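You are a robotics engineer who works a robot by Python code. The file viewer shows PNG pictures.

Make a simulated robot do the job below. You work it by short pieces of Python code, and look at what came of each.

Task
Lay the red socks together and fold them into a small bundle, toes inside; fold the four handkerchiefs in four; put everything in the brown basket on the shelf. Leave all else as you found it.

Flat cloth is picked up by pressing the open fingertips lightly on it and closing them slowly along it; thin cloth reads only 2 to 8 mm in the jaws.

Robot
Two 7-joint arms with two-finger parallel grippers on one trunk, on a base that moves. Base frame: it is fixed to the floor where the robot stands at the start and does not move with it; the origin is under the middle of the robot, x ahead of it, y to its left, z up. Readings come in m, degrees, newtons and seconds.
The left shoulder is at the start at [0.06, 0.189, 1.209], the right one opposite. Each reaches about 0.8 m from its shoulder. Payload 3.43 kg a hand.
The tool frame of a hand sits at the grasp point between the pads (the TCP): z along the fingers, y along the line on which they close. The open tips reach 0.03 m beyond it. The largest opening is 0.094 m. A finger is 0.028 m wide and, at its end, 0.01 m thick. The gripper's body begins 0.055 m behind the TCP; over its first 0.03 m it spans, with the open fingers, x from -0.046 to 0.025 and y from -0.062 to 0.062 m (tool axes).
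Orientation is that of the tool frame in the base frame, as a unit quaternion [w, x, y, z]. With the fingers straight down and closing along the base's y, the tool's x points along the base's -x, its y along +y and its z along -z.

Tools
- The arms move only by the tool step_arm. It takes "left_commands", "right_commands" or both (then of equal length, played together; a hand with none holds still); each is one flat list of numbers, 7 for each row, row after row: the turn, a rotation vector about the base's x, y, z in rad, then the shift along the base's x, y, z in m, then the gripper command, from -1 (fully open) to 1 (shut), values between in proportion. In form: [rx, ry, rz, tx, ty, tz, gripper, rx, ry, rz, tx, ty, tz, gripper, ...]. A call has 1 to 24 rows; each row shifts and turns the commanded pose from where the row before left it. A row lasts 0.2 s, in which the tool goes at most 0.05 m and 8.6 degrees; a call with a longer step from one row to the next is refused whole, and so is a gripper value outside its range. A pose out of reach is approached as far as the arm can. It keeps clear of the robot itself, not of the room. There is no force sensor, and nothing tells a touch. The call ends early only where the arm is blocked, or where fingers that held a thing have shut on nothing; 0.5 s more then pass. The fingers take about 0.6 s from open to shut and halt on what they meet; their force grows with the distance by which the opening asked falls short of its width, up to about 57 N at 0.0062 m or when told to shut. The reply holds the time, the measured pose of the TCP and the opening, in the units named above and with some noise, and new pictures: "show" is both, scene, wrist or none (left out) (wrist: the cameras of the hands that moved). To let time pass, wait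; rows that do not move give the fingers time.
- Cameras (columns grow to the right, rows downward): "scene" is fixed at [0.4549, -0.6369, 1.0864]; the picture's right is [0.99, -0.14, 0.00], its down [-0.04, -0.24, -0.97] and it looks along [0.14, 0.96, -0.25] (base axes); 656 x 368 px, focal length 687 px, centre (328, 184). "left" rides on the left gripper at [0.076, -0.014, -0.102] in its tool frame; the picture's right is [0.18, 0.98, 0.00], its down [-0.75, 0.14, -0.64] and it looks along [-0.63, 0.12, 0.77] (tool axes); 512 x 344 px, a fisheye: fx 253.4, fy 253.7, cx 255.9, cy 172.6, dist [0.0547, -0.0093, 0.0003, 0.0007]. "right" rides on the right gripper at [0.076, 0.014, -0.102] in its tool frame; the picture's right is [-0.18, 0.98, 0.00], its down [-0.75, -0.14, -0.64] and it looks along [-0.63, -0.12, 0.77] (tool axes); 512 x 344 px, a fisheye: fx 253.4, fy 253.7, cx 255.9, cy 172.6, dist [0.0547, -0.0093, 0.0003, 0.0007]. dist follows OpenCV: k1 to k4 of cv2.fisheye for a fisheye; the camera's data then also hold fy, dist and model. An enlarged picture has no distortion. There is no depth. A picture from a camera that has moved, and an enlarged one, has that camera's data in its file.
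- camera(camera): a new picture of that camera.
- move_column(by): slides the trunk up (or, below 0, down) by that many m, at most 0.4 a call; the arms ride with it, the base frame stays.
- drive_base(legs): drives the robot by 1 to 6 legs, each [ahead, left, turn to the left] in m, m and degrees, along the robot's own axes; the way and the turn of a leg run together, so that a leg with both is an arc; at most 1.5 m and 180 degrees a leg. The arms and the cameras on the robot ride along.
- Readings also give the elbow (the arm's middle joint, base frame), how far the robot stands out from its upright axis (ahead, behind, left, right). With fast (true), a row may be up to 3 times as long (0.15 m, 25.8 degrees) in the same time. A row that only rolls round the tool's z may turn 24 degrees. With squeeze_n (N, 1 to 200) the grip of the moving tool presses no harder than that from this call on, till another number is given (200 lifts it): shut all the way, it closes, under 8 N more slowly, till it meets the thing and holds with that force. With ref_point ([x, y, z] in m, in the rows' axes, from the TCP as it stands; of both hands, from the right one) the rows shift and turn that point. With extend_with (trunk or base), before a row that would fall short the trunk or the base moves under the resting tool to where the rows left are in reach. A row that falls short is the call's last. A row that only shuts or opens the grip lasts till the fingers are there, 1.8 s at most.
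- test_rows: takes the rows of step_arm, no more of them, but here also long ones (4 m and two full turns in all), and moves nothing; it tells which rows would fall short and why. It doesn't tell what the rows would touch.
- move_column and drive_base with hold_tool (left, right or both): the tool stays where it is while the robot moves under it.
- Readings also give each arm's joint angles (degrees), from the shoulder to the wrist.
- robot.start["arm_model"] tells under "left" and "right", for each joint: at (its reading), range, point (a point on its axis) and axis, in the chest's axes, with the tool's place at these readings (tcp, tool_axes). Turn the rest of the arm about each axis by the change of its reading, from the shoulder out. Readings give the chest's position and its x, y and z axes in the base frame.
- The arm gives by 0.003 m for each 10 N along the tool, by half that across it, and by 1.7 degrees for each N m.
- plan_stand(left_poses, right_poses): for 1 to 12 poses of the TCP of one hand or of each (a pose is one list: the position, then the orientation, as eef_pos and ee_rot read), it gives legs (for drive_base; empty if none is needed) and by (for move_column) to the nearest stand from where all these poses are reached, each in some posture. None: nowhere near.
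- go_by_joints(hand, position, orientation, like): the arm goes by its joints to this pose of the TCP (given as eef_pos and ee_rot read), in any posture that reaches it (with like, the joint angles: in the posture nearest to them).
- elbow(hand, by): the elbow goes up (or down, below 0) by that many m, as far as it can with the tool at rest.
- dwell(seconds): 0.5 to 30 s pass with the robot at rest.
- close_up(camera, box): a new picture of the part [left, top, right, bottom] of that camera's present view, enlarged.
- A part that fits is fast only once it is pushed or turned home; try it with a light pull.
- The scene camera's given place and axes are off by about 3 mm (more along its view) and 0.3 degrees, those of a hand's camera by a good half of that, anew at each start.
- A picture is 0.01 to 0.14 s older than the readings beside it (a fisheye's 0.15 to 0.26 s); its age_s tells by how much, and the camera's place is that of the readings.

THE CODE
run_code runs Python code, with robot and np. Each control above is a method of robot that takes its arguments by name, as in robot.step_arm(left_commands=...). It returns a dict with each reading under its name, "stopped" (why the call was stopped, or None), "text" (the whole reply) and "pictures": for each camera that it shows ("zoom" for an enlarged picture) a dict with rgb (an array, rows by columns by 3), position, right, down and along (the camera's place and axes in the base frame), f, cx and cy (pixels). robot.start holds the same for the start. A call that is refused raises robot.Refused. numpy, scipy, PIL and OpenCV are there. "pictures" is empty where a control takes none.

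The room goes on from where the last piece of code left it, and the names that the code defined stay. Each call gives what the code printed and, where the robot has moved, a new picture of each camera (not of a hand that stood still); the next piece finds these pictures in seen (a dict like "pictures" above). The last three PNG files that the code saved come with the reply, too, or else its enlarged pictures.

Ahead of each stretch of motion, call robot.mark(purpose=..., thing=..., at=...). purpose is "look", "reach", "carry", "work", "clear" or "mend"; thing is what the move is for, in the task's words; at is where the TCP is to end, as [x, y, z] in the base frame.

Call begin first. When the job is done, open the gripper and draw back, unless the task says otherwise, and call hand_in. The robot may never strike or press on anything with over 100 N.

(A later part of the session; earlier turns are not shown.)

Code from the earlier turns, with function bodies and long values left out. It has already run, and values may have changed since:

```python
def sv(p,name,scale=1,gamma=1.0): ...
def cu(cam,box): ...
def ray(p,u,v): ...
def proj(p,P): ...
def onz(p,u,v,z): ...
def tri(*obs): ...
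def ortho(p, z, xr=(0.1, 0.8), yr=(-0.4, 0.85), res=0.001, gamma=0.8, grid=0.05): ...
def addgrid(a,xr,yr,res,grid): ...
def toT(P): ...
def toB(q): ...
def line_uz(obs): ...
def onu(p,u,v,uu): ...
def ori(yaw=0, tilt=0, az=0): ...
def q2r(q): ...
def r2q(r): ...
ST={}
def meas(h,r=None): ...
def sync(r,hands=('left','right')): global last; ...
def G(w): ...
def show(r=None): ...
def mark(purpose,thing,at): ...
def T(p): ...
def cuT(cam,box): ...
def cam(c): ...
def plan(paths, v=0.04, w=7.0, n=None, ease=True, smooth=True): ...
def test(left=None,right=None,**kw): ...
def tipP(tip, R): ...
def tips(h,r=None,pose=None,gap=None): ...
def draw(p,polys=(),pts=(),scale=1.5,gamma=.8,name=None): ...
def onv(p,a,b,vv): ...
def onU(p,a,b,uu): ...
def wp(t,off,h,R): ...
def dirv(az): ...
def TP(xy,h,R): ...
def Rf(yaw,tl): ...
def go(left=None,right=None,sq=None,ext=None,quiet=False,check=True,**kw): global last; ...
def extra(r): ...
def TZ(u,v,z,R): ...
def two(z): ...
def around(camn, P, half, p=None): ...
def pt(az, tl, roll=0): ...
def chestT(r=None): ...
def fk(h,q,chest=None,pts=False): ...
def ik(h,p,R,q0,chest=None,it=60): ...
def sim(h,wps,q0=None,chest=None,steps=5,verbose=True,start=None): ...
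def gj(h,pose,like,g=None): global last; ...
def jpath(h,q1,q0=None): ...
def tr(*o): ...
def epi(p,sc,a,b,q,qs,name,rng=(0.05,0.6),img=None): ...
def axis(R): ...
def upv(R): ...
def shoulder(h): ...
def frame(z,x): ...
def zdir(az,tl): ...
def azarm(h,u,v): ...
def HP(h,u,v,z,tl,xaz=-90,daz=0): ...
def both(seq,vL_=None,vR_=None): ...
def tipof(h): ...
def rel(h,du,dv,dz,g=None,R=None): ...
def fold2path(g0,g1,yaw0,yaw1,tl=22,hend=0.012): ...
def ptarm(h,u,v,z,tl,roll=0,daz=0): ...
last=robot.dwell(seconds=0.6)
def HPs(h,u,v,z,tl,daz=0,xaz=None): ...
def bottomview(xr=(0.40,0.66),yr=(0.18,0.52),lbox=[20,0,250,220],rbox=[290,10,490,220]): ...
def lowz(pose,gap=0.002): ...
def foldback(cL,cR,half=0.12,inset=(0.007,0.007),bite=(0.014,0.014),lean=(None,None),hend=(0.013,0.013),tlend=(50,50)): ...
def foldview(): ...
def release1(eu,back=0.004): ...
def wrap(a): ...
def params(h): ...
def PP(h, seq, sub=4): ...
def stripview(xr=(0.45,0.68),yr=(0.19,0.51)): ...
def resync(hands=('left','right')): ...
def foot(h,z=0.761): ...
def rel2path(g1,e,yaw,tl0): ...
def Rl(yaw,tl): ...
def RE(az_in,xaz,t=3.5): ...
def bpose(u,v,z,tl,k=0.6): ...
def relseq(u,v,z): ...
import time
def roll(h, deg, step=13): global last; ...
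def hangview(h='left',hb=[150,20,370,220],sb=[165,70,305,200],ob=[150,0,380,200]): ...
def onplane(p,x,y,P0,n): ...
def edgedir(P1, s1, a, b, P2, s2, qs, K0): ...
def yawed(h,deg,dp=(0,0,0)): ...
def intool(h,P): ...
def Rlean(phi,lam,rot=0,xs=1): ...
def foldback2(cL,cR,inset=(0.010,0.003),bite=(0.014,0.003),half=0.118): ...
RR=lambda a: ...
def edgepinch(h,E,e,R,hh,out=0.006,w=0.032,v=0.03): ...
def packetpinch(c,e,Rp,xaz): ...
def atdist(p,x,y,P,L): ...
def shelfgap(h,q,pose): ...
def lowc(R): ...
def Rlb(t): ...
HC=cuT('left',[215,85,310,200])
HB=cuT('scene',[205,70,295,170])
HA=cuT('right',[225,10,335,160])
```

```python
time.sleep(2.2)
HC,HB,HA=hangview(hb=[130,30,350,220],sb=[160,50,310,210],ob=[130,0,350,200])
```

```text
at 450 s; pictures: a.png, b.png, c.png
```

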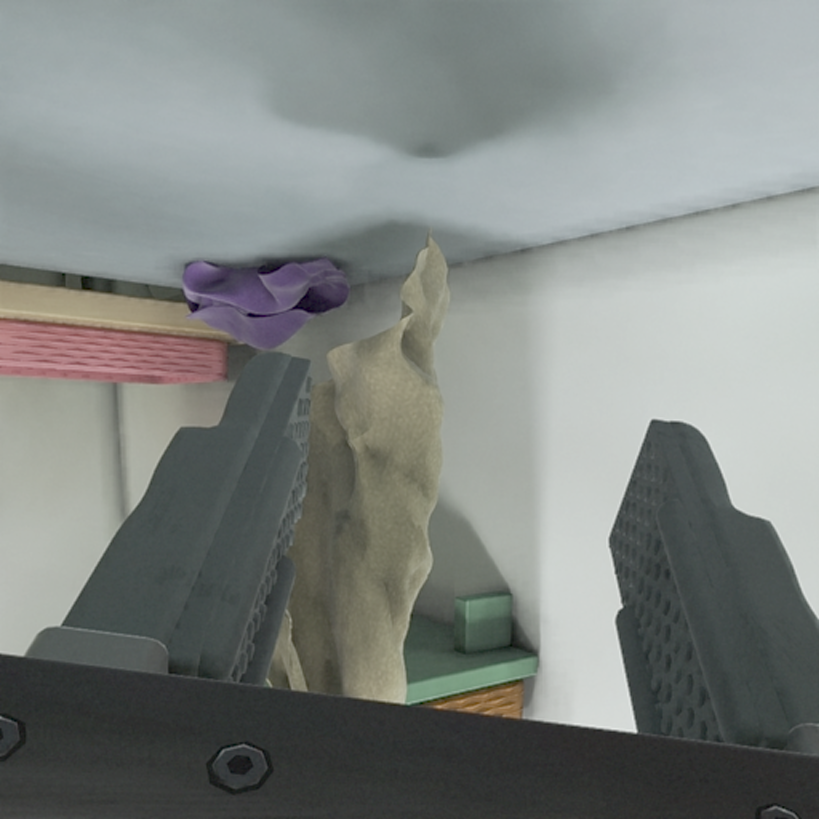

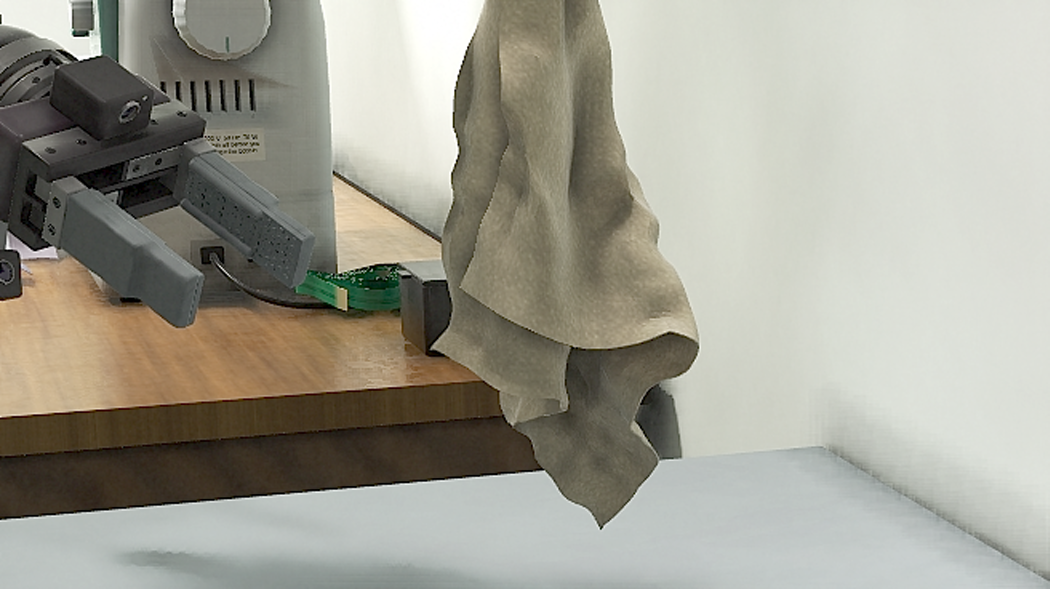

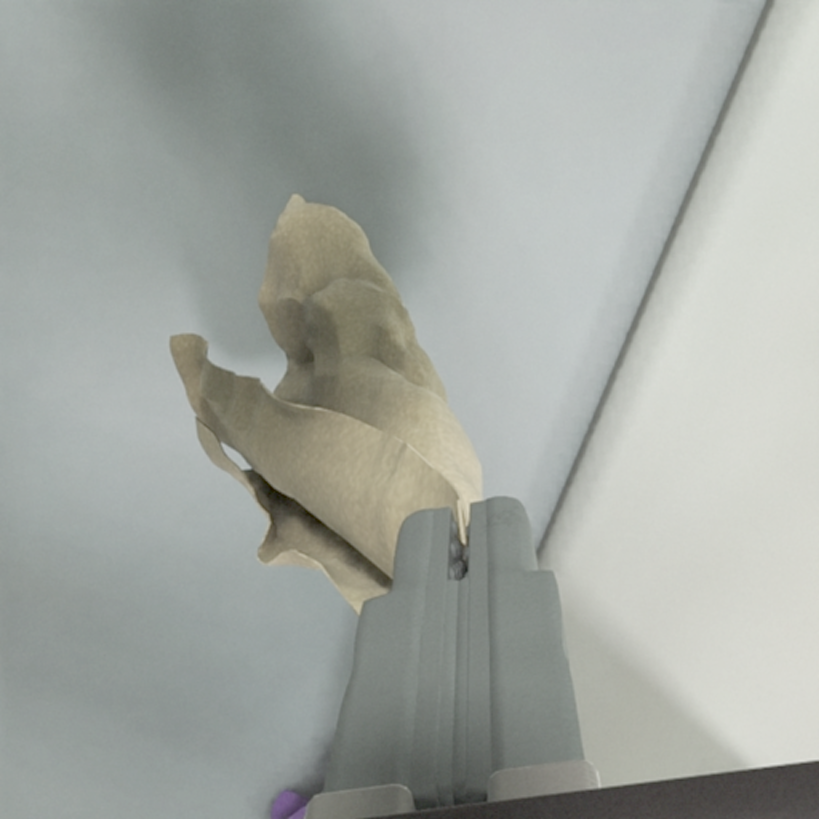

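```python
HC=cuT('left',[195,80,285,170]);HB=cuT('scene',[195,110,275,180]);HA=cuT('right',[145,35,235,125])
draw(HC,name='a.png',gamma=.5,scale=1.5);draw(HB,name='b.png',gamma=.5,scale=1.5);draw(HA,name='c.png',gamma=.5,scale=1.5)
```

```text
at 450 s; pictures: a.png, b.png, c.png
```

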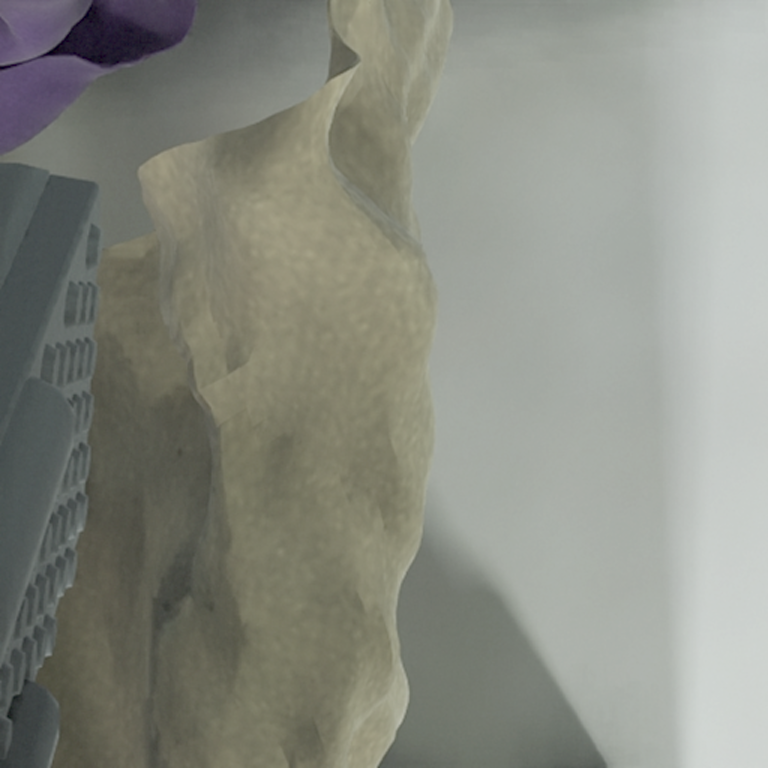

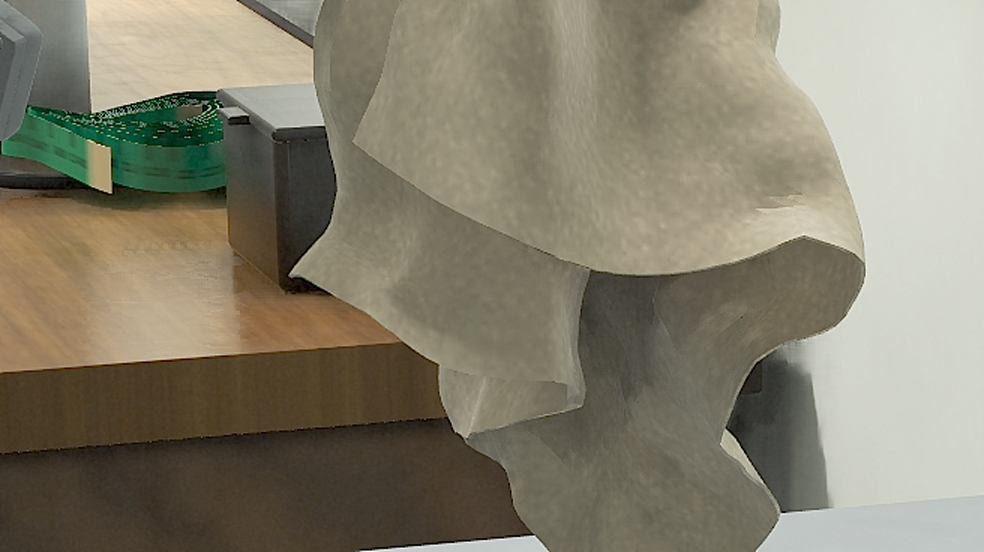

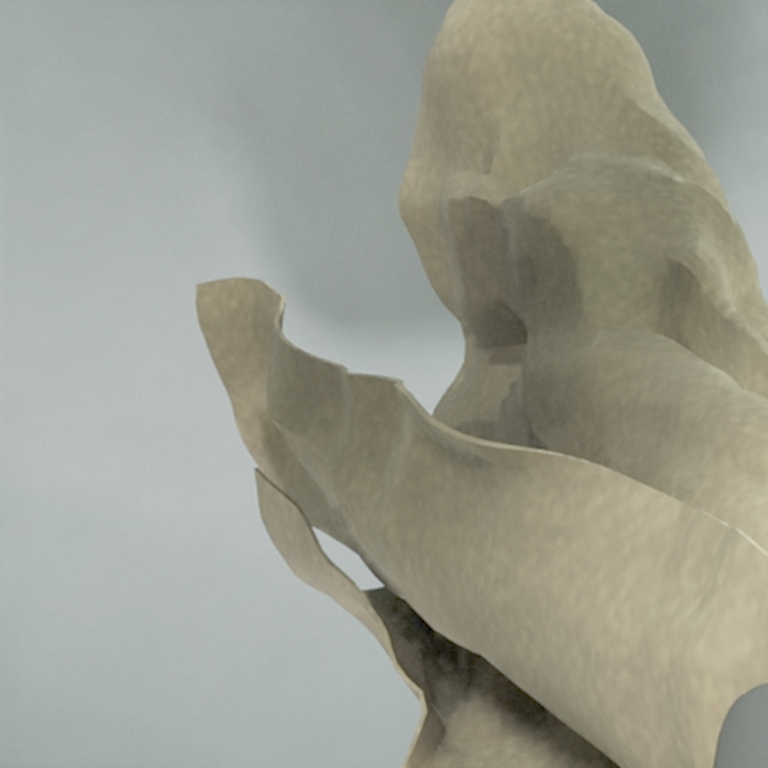

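```python
Kd,e_=tr((HB,1.5,290,275),(HA,1.5,197,284));print('Kd',Kd,e_,(proj(HC,Kd)*1.5).round())
Ka,e_=tr((HB,1.5,353,143),(HA,1.5,257,468));print('Ka',Ka,e_,(proj(HC,Ka)*1.5).round())
edgedir(HB,1.5,(290,275),(440,365),HA,1.5,((205,335),(228,395),(250,450)),Kd)
edgedir(HB,1.5,(290,275),(335,215),HA,1.5,((245,278),(283,297)),Kd)
edgedir(HB,1.5,(338,190),(316,50),HA,1.5,((283,335),(345,370),(400,382)),Kd)
edgedir(HB,1.5,(353,143),(560,260),HA,1.5,((265,520),(298,575),(360,615)),Ka)
```

```text
Kd [0.493  0.2427 0.8984] [0.0006, 0.0006] [-97. 386.]
Ka [0.5018 0.2238 0.9252] [0.0003, 0.0003] [-88. 541.]
(205, 335) [0.4945 0.2351 0.8983] az -79.0 el -1.0 len 0.008
(228, 395) [0.4997 0.2253 0.8952] az -69.0 el -10.0 len 0.019
(250, 450) [0.5049 0.2156 0.8921] az -66.0 el -12.0 len 0.03
(245, 278) [0.4988 0.2468 0.903 ] az 35.0 el 33.0 len 0.008
(283, 297) [0.504  0.2469 0.9092] az 21.0 el 42.0 len 0.016
(283, 335) [0.5022 0.2457 0.9265] az 18.0 el 71.0 len 0.03
(345, 370) [0.4965 0.2651 1.0079] az 81.0 el 78.0 len 0.112
(400, 382) [0.494  0.2761 1.0475] az 88.0 el 77.0 len 0.153
(265, 520) [0.5039 0.2153 0.9243] az -76.0 el -6.0 len 0.009
(298, 575) [0.5112 0.2053 0.92  ] az -63.0 el -14.0 len 0.021
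(360, 615) [0.5244 0.1967 0.9119] az -50.0 el -21.0 len 0.038
at 450 s; pictures: none, as the robot has not moved
```

```python
Rm=pt(-66,77);tip=Kd+0.009*upv(Rm);pose=(tipP(tip+0.018*axis(Rm),Rm),Rm)
def bodypolys(pose,gap=0.026):
    p,R=pose;o=[]
    for x in(-.046,.025): o.append(np.array([p+R.apply([x,y,z]) for y,z in((-.062,-.055),(.062,-.055),(.062,-.085),(-.062,-.085))]))
    for sg in(-1,1): o.append(np.array([p+R.apply([0,sg*y,z]) for y,z in((gap/2,.03),(gap/2+.01,.03),(gap/2+.016,-.055),(gap/2,-.055))]))
    return o
A=cuT('right',[100,0,300,160]);draw(A,bodypolys(pose),name='a.png',gamma=.5,scale=1.6)
sim('left',[TZ(0.455,0.38,0.905,pt(-60,68)),(tipP(tip-0.03*axis(Rm),Rm),Rm),pose])
```

```text
left [0.441 0.404 0.916] q [ 12.  38.  66.  87. -68. -72. -11.] err 0.0000 wrist [0.346 0.569 0.993] elb [0.363 0.572 1.265]
left [0.47  0.294 0.921] q [ -9.  46.  62.  76. -56. -79.  -4.] err 0.0000 wrist [0.389 0.477 0.967] elb [0.376 0.479 1.239]
left [0.489 0.252 0.91 ] q [-17.  51.  59.  70. -49. -77.   0.] err 0.0000 wrist [0.408 0.434 0.956] elb [0.374 0.444 1.226]
at 450 s; pictures: a.png
```

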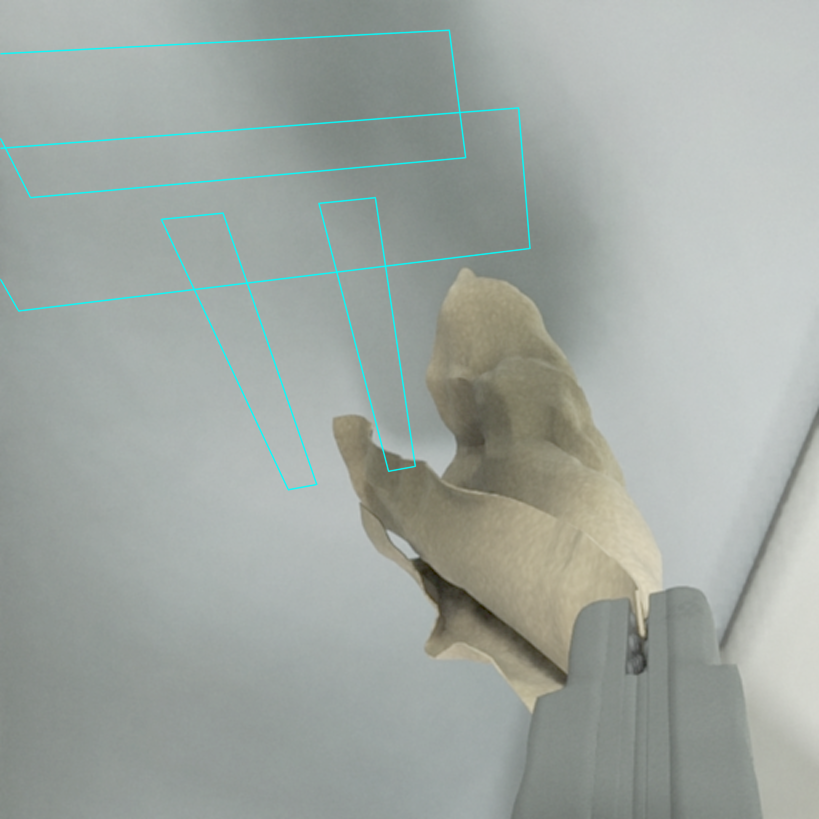

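```python
tip=Kd+0.009*upv(Rm)+0.005*np.array([*dirv(24),0])
mark('reach','beige handkerchief',pose[0])
go(left=[TZ(0.455,0.38,0.905,pt(-60,68))+(G(.04),),(tipP(tip-0.03*axis(Rm),Rm),Rm,G(.03)),(tipP(tip+0.017*axis(Rm),Rm),Rm,G(.028))],v=[0.035,0.03,0.013])
time.sleep(.3)
C=cuT('left',[195,60,325,190]);A=cuT('right',[135,25,245,135]);sv(np.hstack([draw(C,gamma=.5,scale=1.3),draw(A,gamma=.55,scale=1.3)]),'a.png');B=cuT('scene',[175,110,255,180]);draw(B,name='b.png',gamma=.5,scale=1.5)
```

```text
left T [0.4933 0.2544 0.9112] err [ 0.1 -0.   1.1] rot err 0.4 gap 0.0293 J [-16.3, 50.9, 58.4, 70.6, -49.2, -77.1, 0.0] elb [0.376 0.446 1.228]
right T [0.5191 0.2616 1.1301] err [-0.1 -0.2  2.3] rot err 0.3 gap 0.002 J [-17.1, 6.0, 22.8, 107.7, -0.1, 21.6, 75.6] elb [0.242 0.179 1.494]
t 453.3 stopped None chest [0.0664 0.3312 1.2129]
at 453 s; pictures: scene, left, a.png, b.png
```

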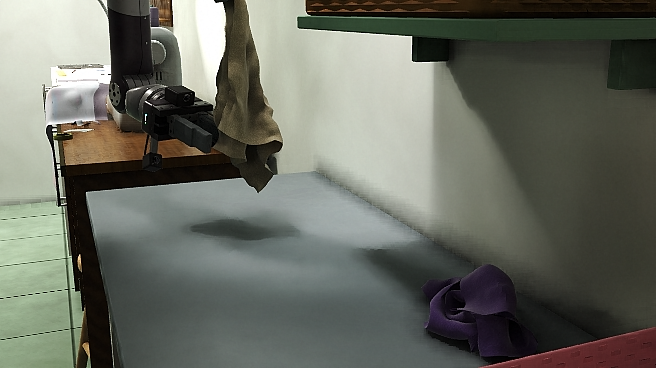

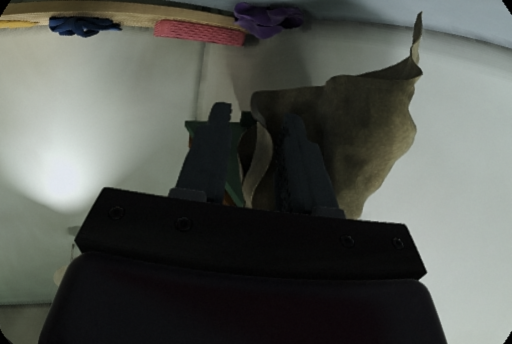

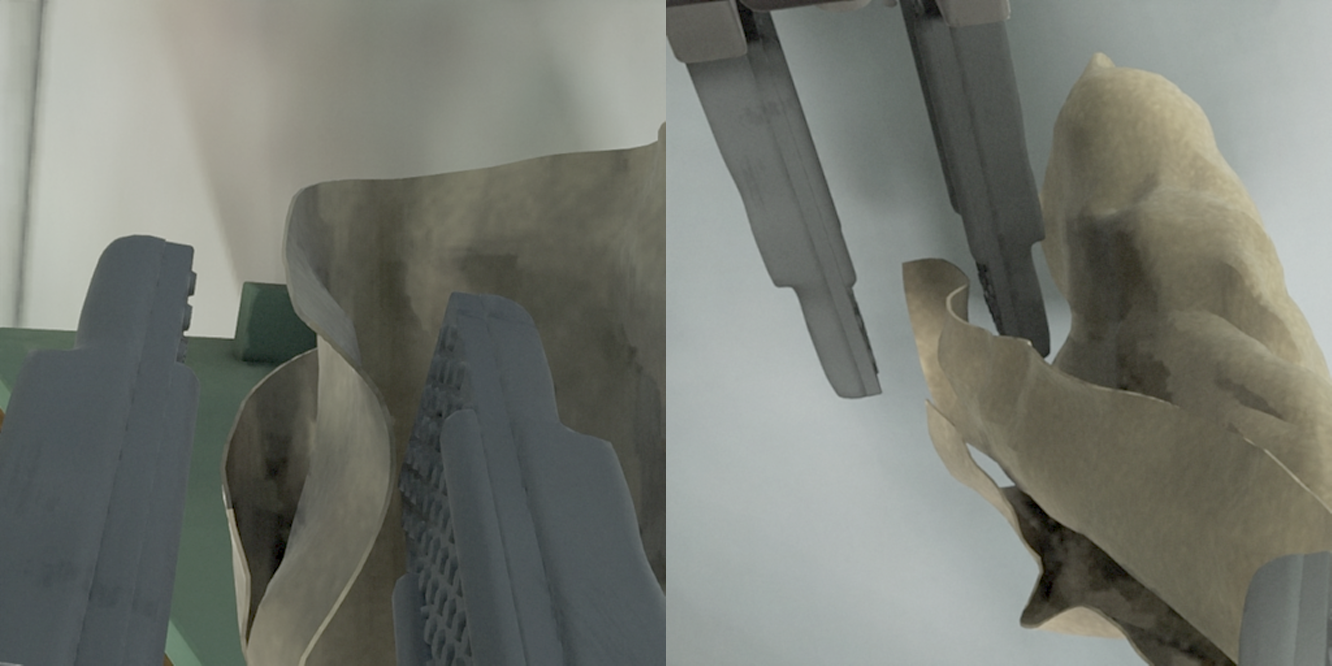

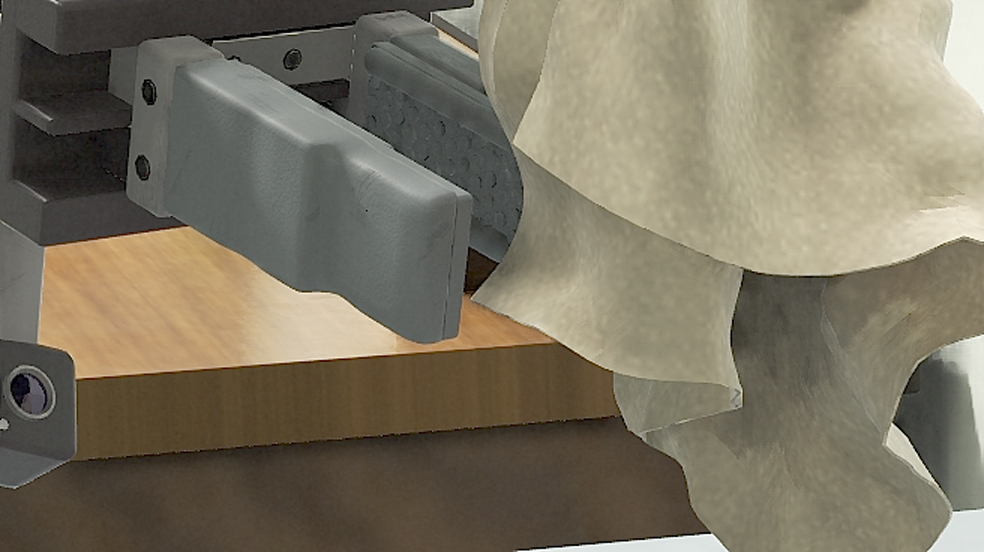

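```python
p0=ST['left'][0]+Rm.apply([0.0,0.0,0.001])
go(left=[(p0,Rm,G(.018)),(p0,Rm,1)],n=[1,1],ease=False)
assert last['left_finger_gap']>0.001
print(params('left'),params('right'))
Lw=PP('left',[(0.505,0.31,0.945,56,106,-24),(0.52,0.385,1.04,32,95,-6),(0.53,0.395,1.10,20,90,0)])
Rw=PP('right',[(0.52,0.225,1.09,22,125,0),(0.51,0.205,1.06,22,135,0),(0.505,0.21,1.03,24,145,0)])
print([round(float(np.linalg.norm(a[0]+.03*axis(a[1])-b[0]-.03*axis(b[1]))),3) for a,b in zip(Lw,Rw)])
mark('work','beige handkerchief',Lw[-1][0])
go(left=Lw,right=Rw,v=0.03)
B=cuT('scene',[130,0,330,230]);draw(B,name='b.png',gamma=.55,scale=1.5);C=cuT('left',[100,0,380,220]);draw(C,name='a.png',gamma=.5,scale=1.4)
```

```text
left T [0.4944 0.2542 0.9114] err [0.7 0.6 1.5] rot err 0.5 gap 0.0018 J [-16.2, 50.9, 58.3, 70.5, -49.3, -76.9, 0.2] elb [0.376 0.446 1.229]
right T [0.5191 0.2617 1.1301] err [-0.1 -0.1  2.3] rot err 0.3 gap 0.002 J [-17.1, 6.0, 22.8, 107.7, -0.1, 21.6, 75.6] elb [0.242 0.179 1.494]
t 453.8 stopped None chest [0.0664 0.3312 1.2129]
[np.float64(0.505524805985272), np.float64(0.22686179184893462), np.float64(0.9031202116048777), np.float64(77.0), np.float64(114.00000000000001), np.float64(-28.433978072501986), 1.0] [np.float64(0.53), np.float64(0.26500000000000007), np.float64(1.1), np.float64(21.999999999999996), np.float64(122.2372885199188), np.float64(-0.12212654359134945), 1.0]
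[0.191, 0.181, 0.173, 0.169, 0.166, 0.167, 0.175, 0.181, 0.185, 0.19, 0.195, 0.199]
Traceback (most recent call last):
  File "code214", line 9, in <module>
    go(left=Lw,right=Rw,v=0.03)
    ~~^^^^^^^^^^^^^^^^^^^^^^^^^
  File "code30", line 12, in go
    raise RuntimeError('not moved: '+t['text'])
RuntimeError: not moved: left hand would fall short: row 12, 13, 14 (row 12: the arm can't take that pose from this posture; short by 0.005 m and 1.0 degrees; another posture of the arm reaches the last pose; with extend_with the robot looks for a place from which the rows are in reach)
at 454 s; pictures: scene, left
```

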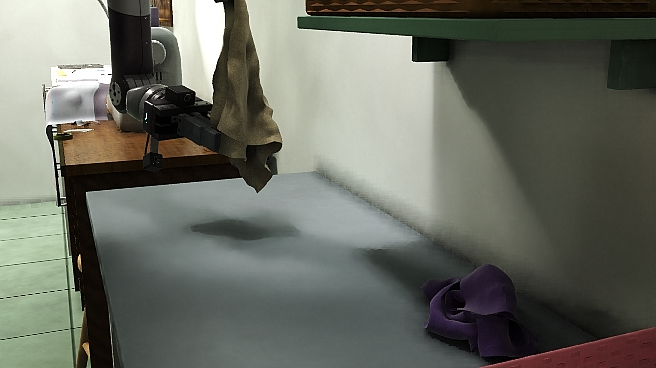

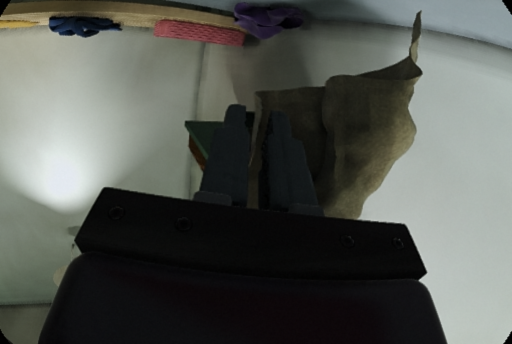

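```python
Lw=PP('left',[(0.50,0.30,0.935,60,105,-14),(0.51,0.37,1.0,46,95,0),(0.53,0.395,1.10,22,90,0)],sub=5)
Rw=PP('right',[(0.52,0.228,1.09,22,125,0),(0.51,0.205,1.06,22,135,0),(0.505,0.21,1.03,24,145,0)],sub=5)
print([round(float(np.linalg.norm(a[0]+.03*axis(a[1])-b[0]-.03*axis(b[1]))),3) for a,b in zip(Lw,Rw)])
go(left=Lw,right=Rw,v=0.03)
B=cuT('scene',[130,0,330,230]);draw(B,name='b.png',gamma=.55,scale=1.5);C=cuT('left',[100,0,380,220]);draw(C,name='a.png',gamma=.5,scale=1.4)
```

```text
[0.195, 0.187, 0.181, 0.175, 0.172, 0.17, 0.17, 0.172, 0.174, 0.176, 0.176, 0.179, 0.184, 0.191, 0.199]
left T [0.5192 0.3983 1.1288] err [-0.1 -0.   1. ] rot err 0.3 gap 0.0018 J [-17.1, 1.6, 31.4, 102.7, -0.2, 22.0, -74.0] elb [0.239 0.485 1.489]
right T [0.4927 0.2098 1.0594] err [-0.3  1.9  2. ] rot err 0.4 gap 0.002 J [-10.6, 3.0, 37.0, 113.5, -1.4, 2.1, 49.4] elb [0.259 0.168 1.473]
t 458.2 stopped None chest [0.0656 0.3314 1.2153]
at 458 s; pictures: scene, right, left, b.png, a.png
```

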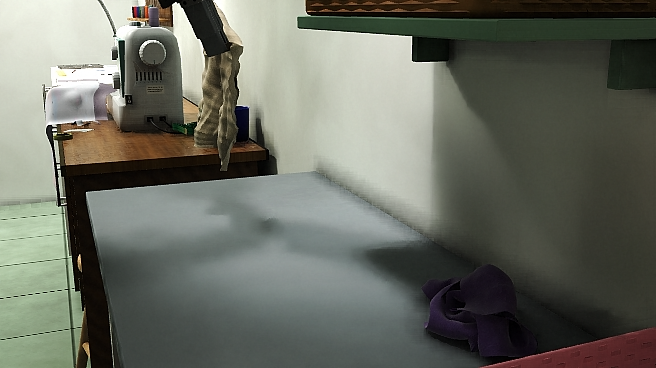

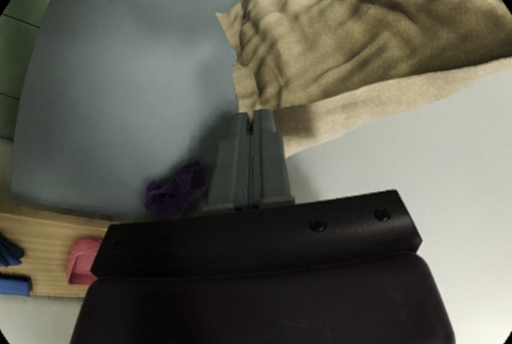

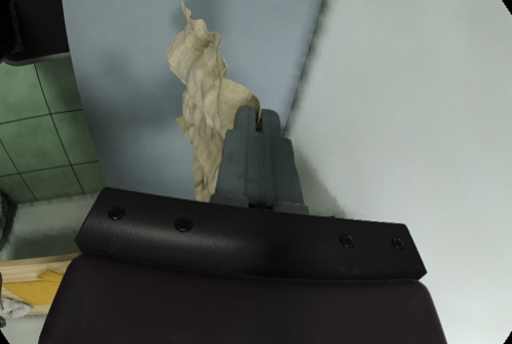

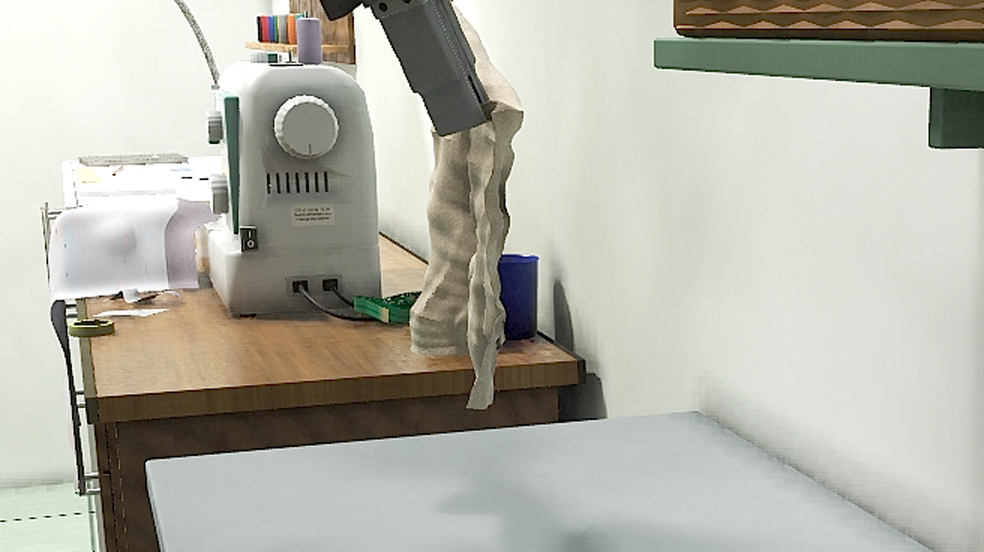

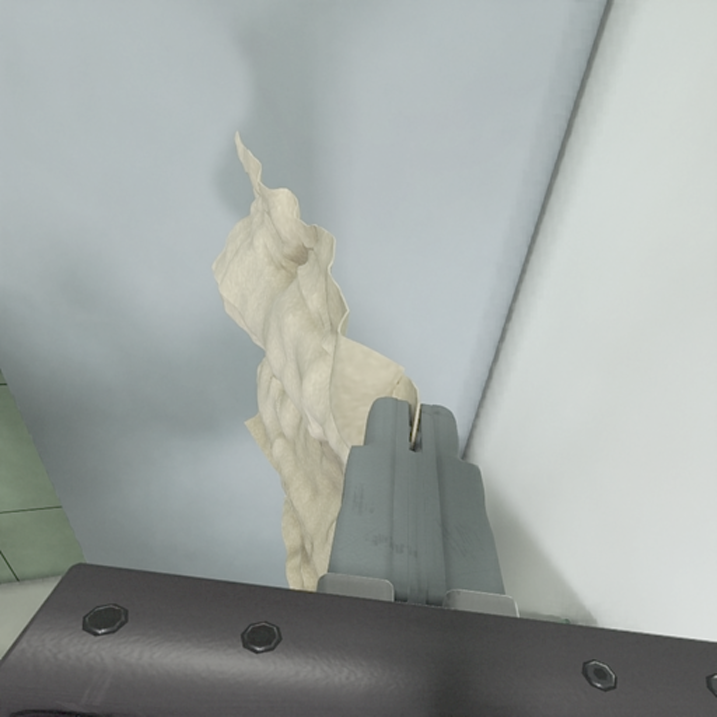

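```python
mark('reach','beige handkerchief',[0.50,0.31,0.90])
Rw=PP('right',[(0.505,0.235,0.99,32,160,0,1),(0.505,0.27,0.95,38,175,0,1),(0.495,0.255,0.945,42,185,4,G(.03)),(0.46,0.215,0.91,56,215,26,G(.05)),(0.455,0.225,0.895,62,235,40,G(.06))],sub=2)
go(right=Rw,v=0.03,w=7.5)
time.sleep(2)
```

```text
left T [0.5201 0.3982 1.1293] err [ 0.8 -0.1  1.5] rot err 0.5 gap 0.0018 J [-17.0, 0.4, 32.0, 101.8, -0.2, 23.2, -73.8] elb [0.235 0.486 1.484]
right T [0.4395 0.2037 0.9113] err [0.1 0.1 2.2] rot err 0.1 gap 0.059 J [22.0, 32.5, 67.7, 89.4, -71.4, -64.7, -12.6] elb [0.342 0.054 1.281]
t 462.2 stopped None chest [0.0661 0.3309 1.2092]
at 462 s; pictures: scene, right
```

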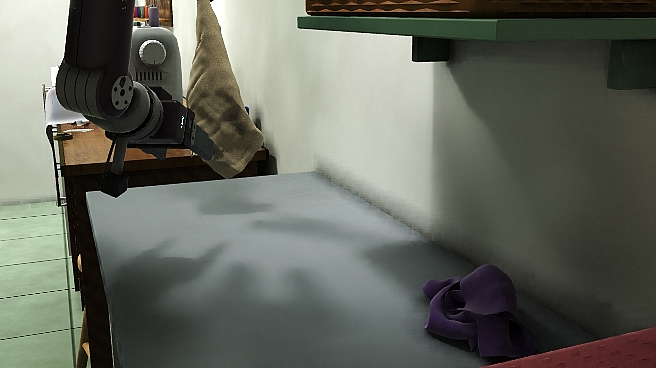

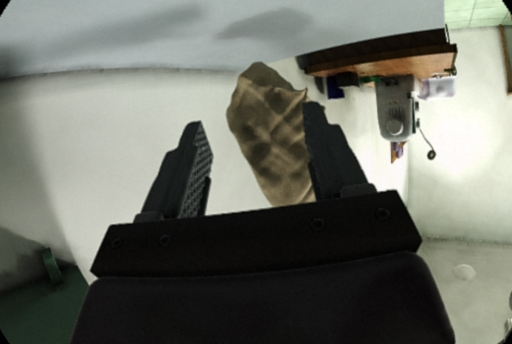

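```python
time.sleep(2.2)
HC,HB,HA=hangview('right',hb=[150,20,380,220],sb=[160,30,310,200],ob=[130,0,380,220])
```

```text
at 465 s; pictures: a.png, b.png, c.png
```

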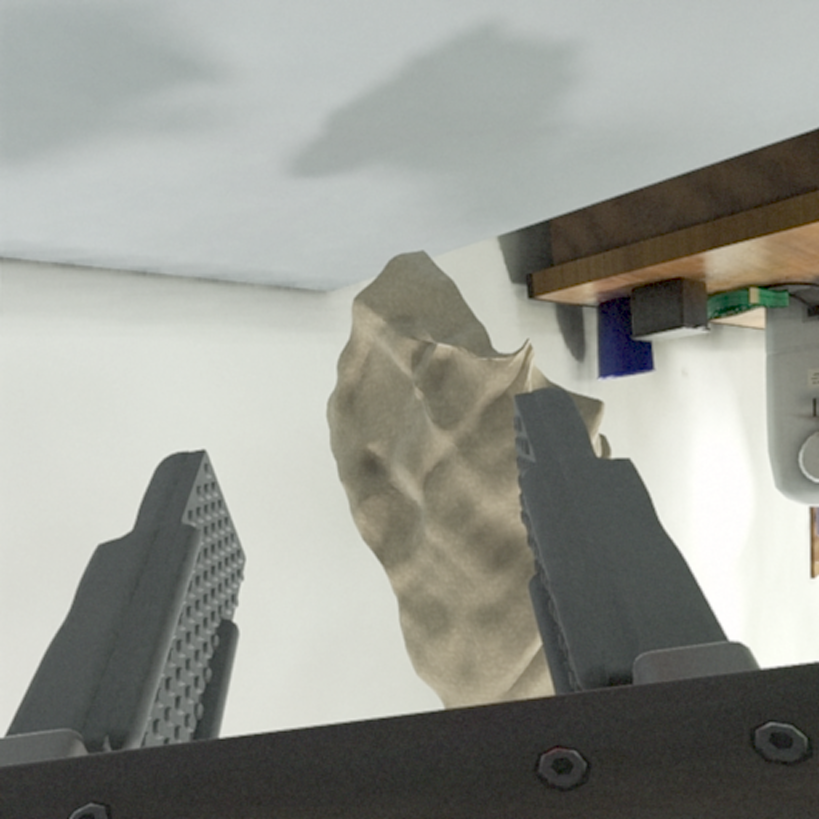

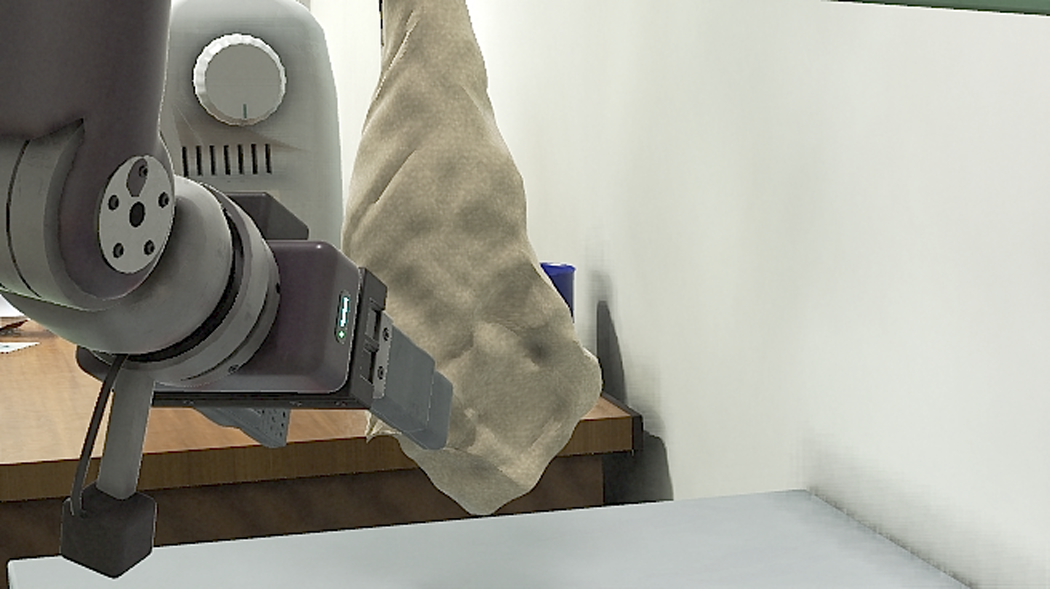

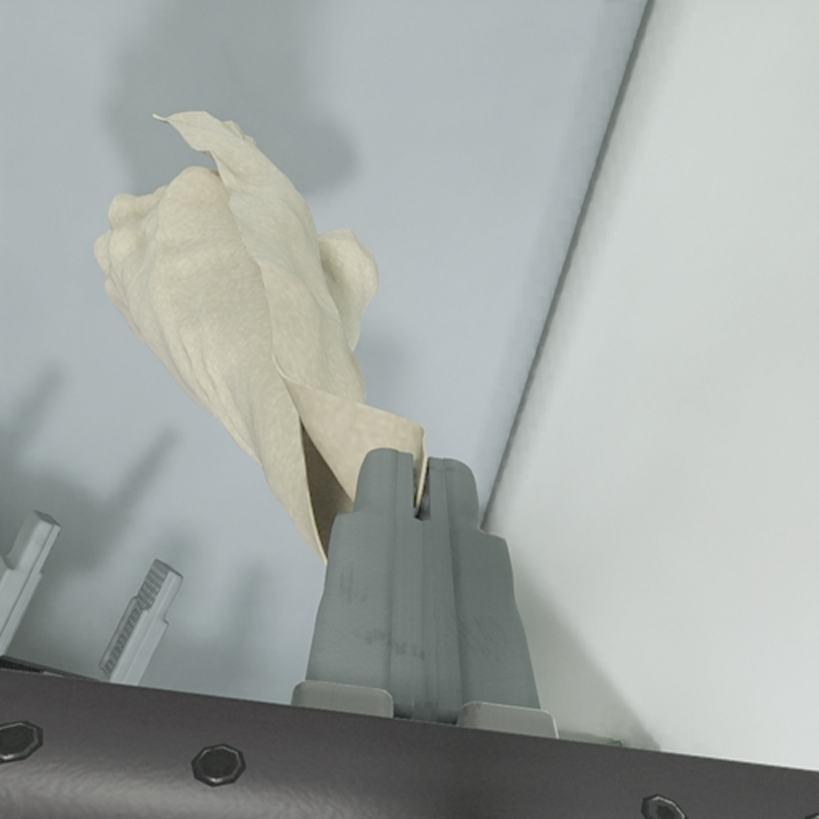

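```python
HA=cuT('left',[150,25,260,135]);HC=cuT('right',[265,75,345,155]);HB=cuT('scene',[170,90,260,180])
draw(HC,name='a.png',gamma=.5,scale=1.5);draw(HB,name='b.png',gamma=.5,scale=1.5);draw(HA,name='c.png',gamma=.6,scale=1.5)
print(proj(HC,np.array([onz(HA,*proj(HA,onz(cuT('left',[130,0,380,220]),153/1.6,116/1.6,0.9)),z) for z in(0.86,0.88,0.90,0.92)]))*1.5)
```

```text
[[491.9548 158.9155]
 [525.6943 301.0929]
 [558.2093 438.1102]
 [589.5652 570.2433]]
at 467 s; pictures: a.png, b.png, c.png
```

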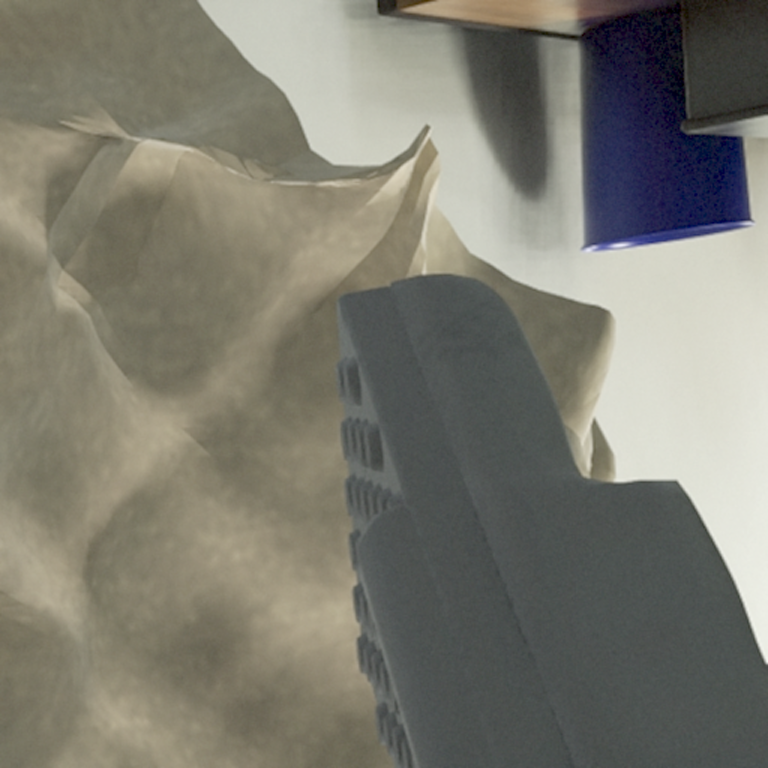

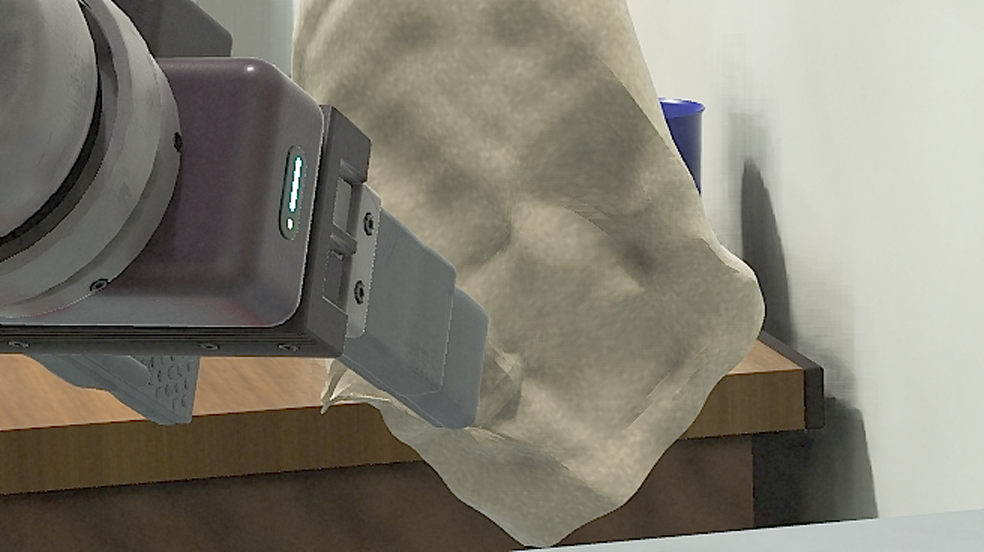

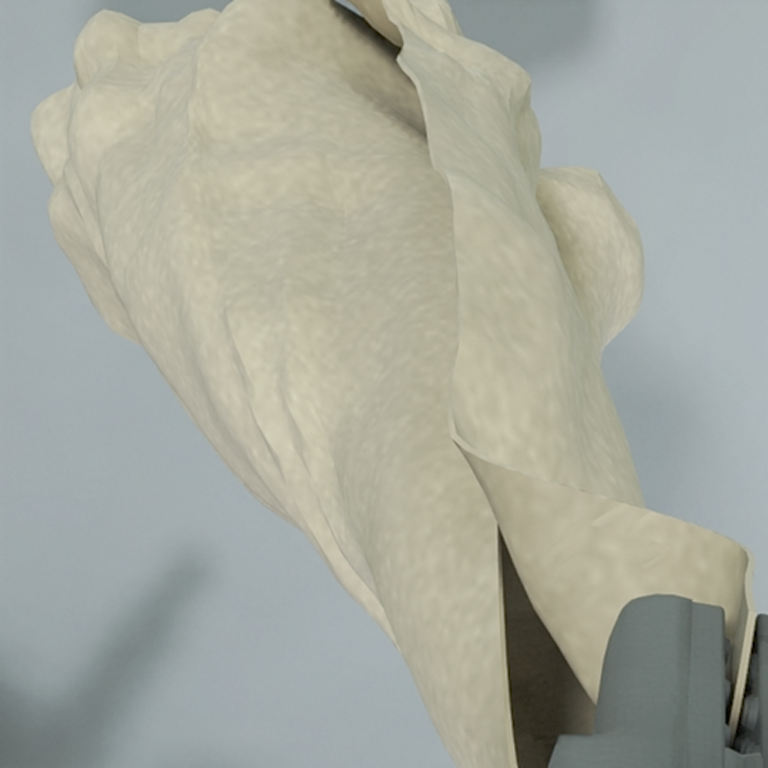

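```python
mark('work','beige handkerchief',[0.52,0.365,1.128])
go(left=PP('left',[(0.535,0.36,1.10,20,150,0)]),right=PP('right',[(0.44,0.23,0.895,70,233,37,G(.05))]),v=0.02,w=6)
time.sleep(2.2)
```

```text
left T [0.5264 0.3643 1.1286] err [0.9 0.6 0.4] rot err 0.3 gap 0.0018 J [-21.2, 5.3, 30.0, 96.8, -0.6, 27.9, -8.9] elb [0.25  0.471 1.477]
right T [0.4226 0.2076 0.9071] err [-0.3  0.   1.8] rot err 0.4 gap 0.05 J [25.8, 38.6, 70.9, 85.3, -74.1, -73.8, -16.6] elb [0.336 0.039 1.248]
t 469.3 stopped None chest [0.0662 0.3309 1.2092]
at 469 s; pictures: scene, right, left
```

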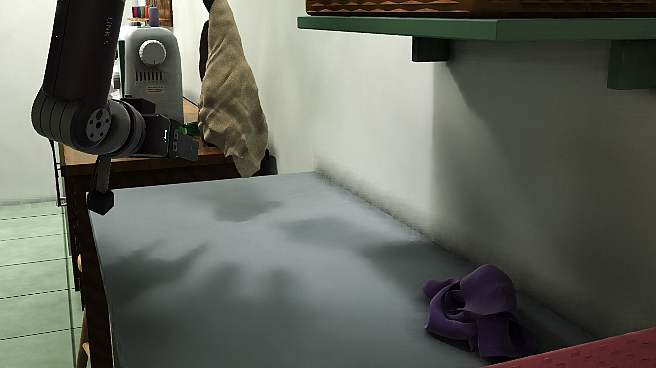

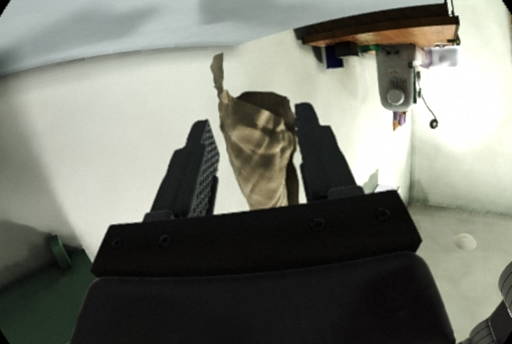

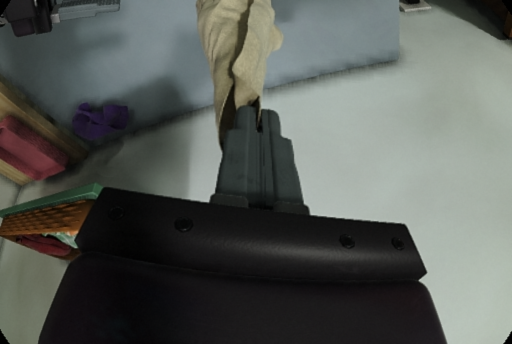

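```python
time.sleep(2.2)
HC,HB,HA=hangview('right',hb=[190,50,350,200],sb=[160,70,290,200],ob=[130,0,290,150])
```

```text
at 471 s; pictures: a.png, b.png, c.png
```

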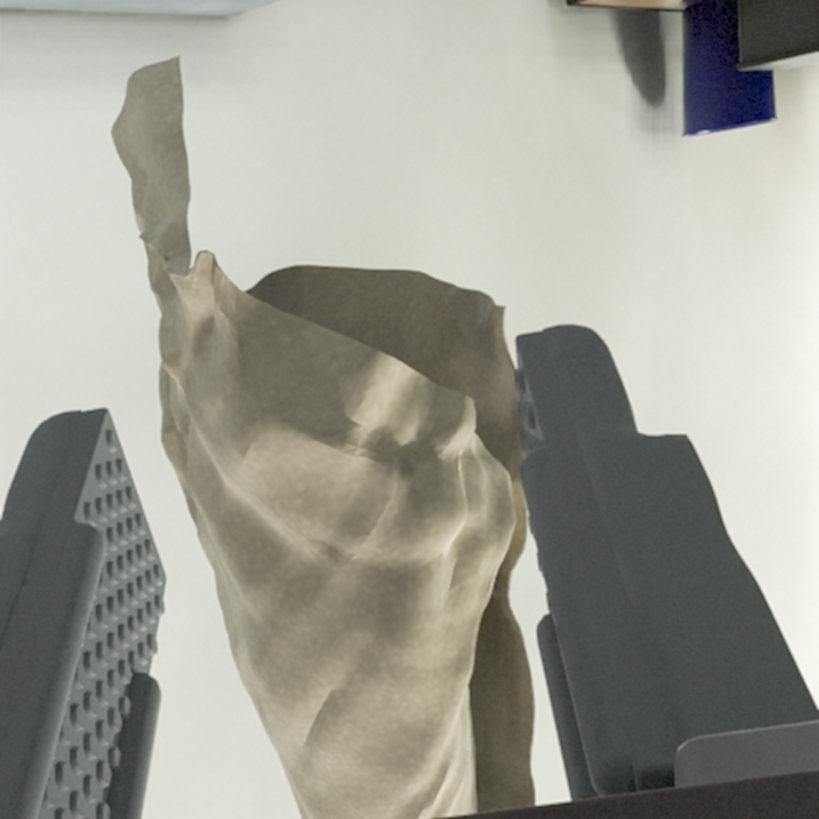

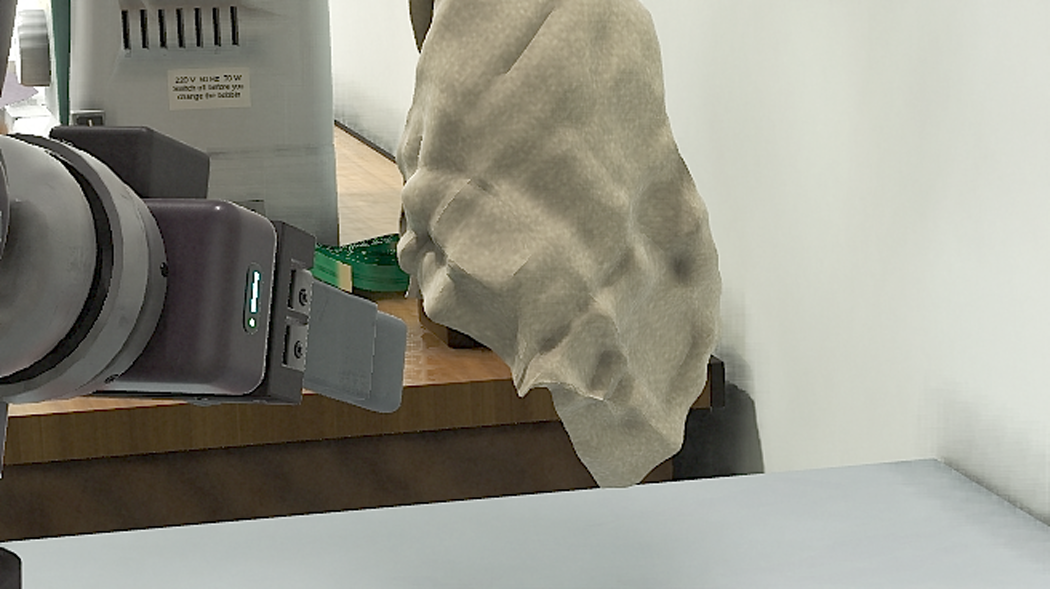

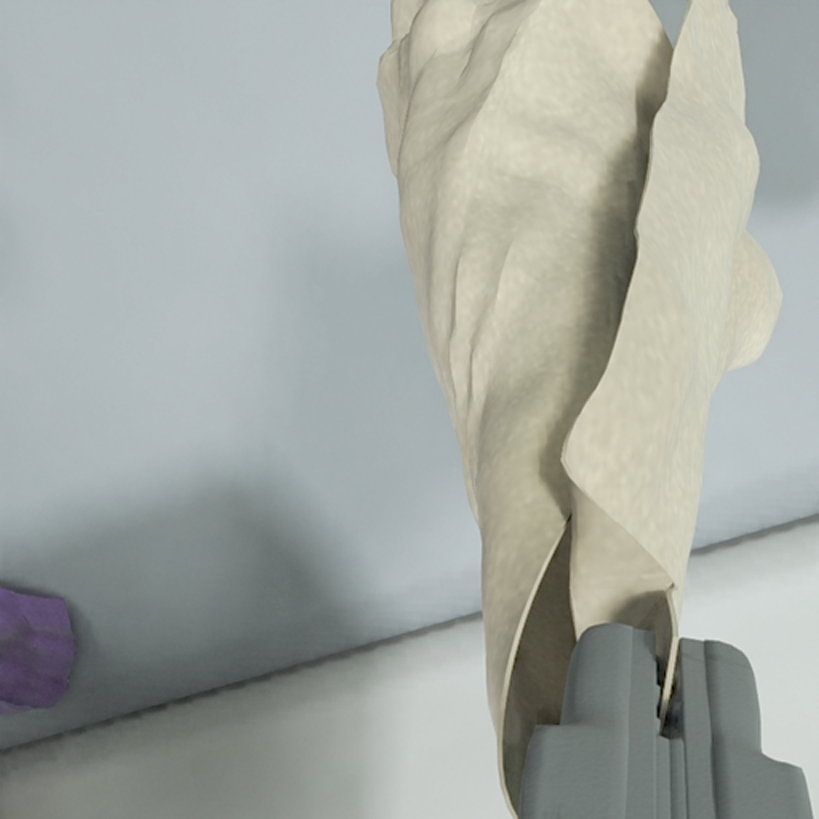

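```python
HA=cuT('left',[160,0,360,10]);HC=cuT('right',[235,75,315,155]);HB=cuT('scene',[180,110,240,160])
Kb0,e_=tr((cuT('right',[190,50,350,200]),1.6,503,305),(cuT('scene',[160,70,290,200]),1.6,407,295));print(Kb0,e_)
draw(HC,pts=[Kb0],name='a.png',gamma=.45,scale=1.5);draw(HB,pts=[Kb0],name='b.png',gamma=.5,scale=1.5);draw(HA,pts=[Kb0],name='c.png',gamma=.6,scale=1.8)
```

```text
[0.5029 0.3711 0.8913] [0.0007, 0.0007]
at 471 s; pictures: a.png, b.png, c.png
```

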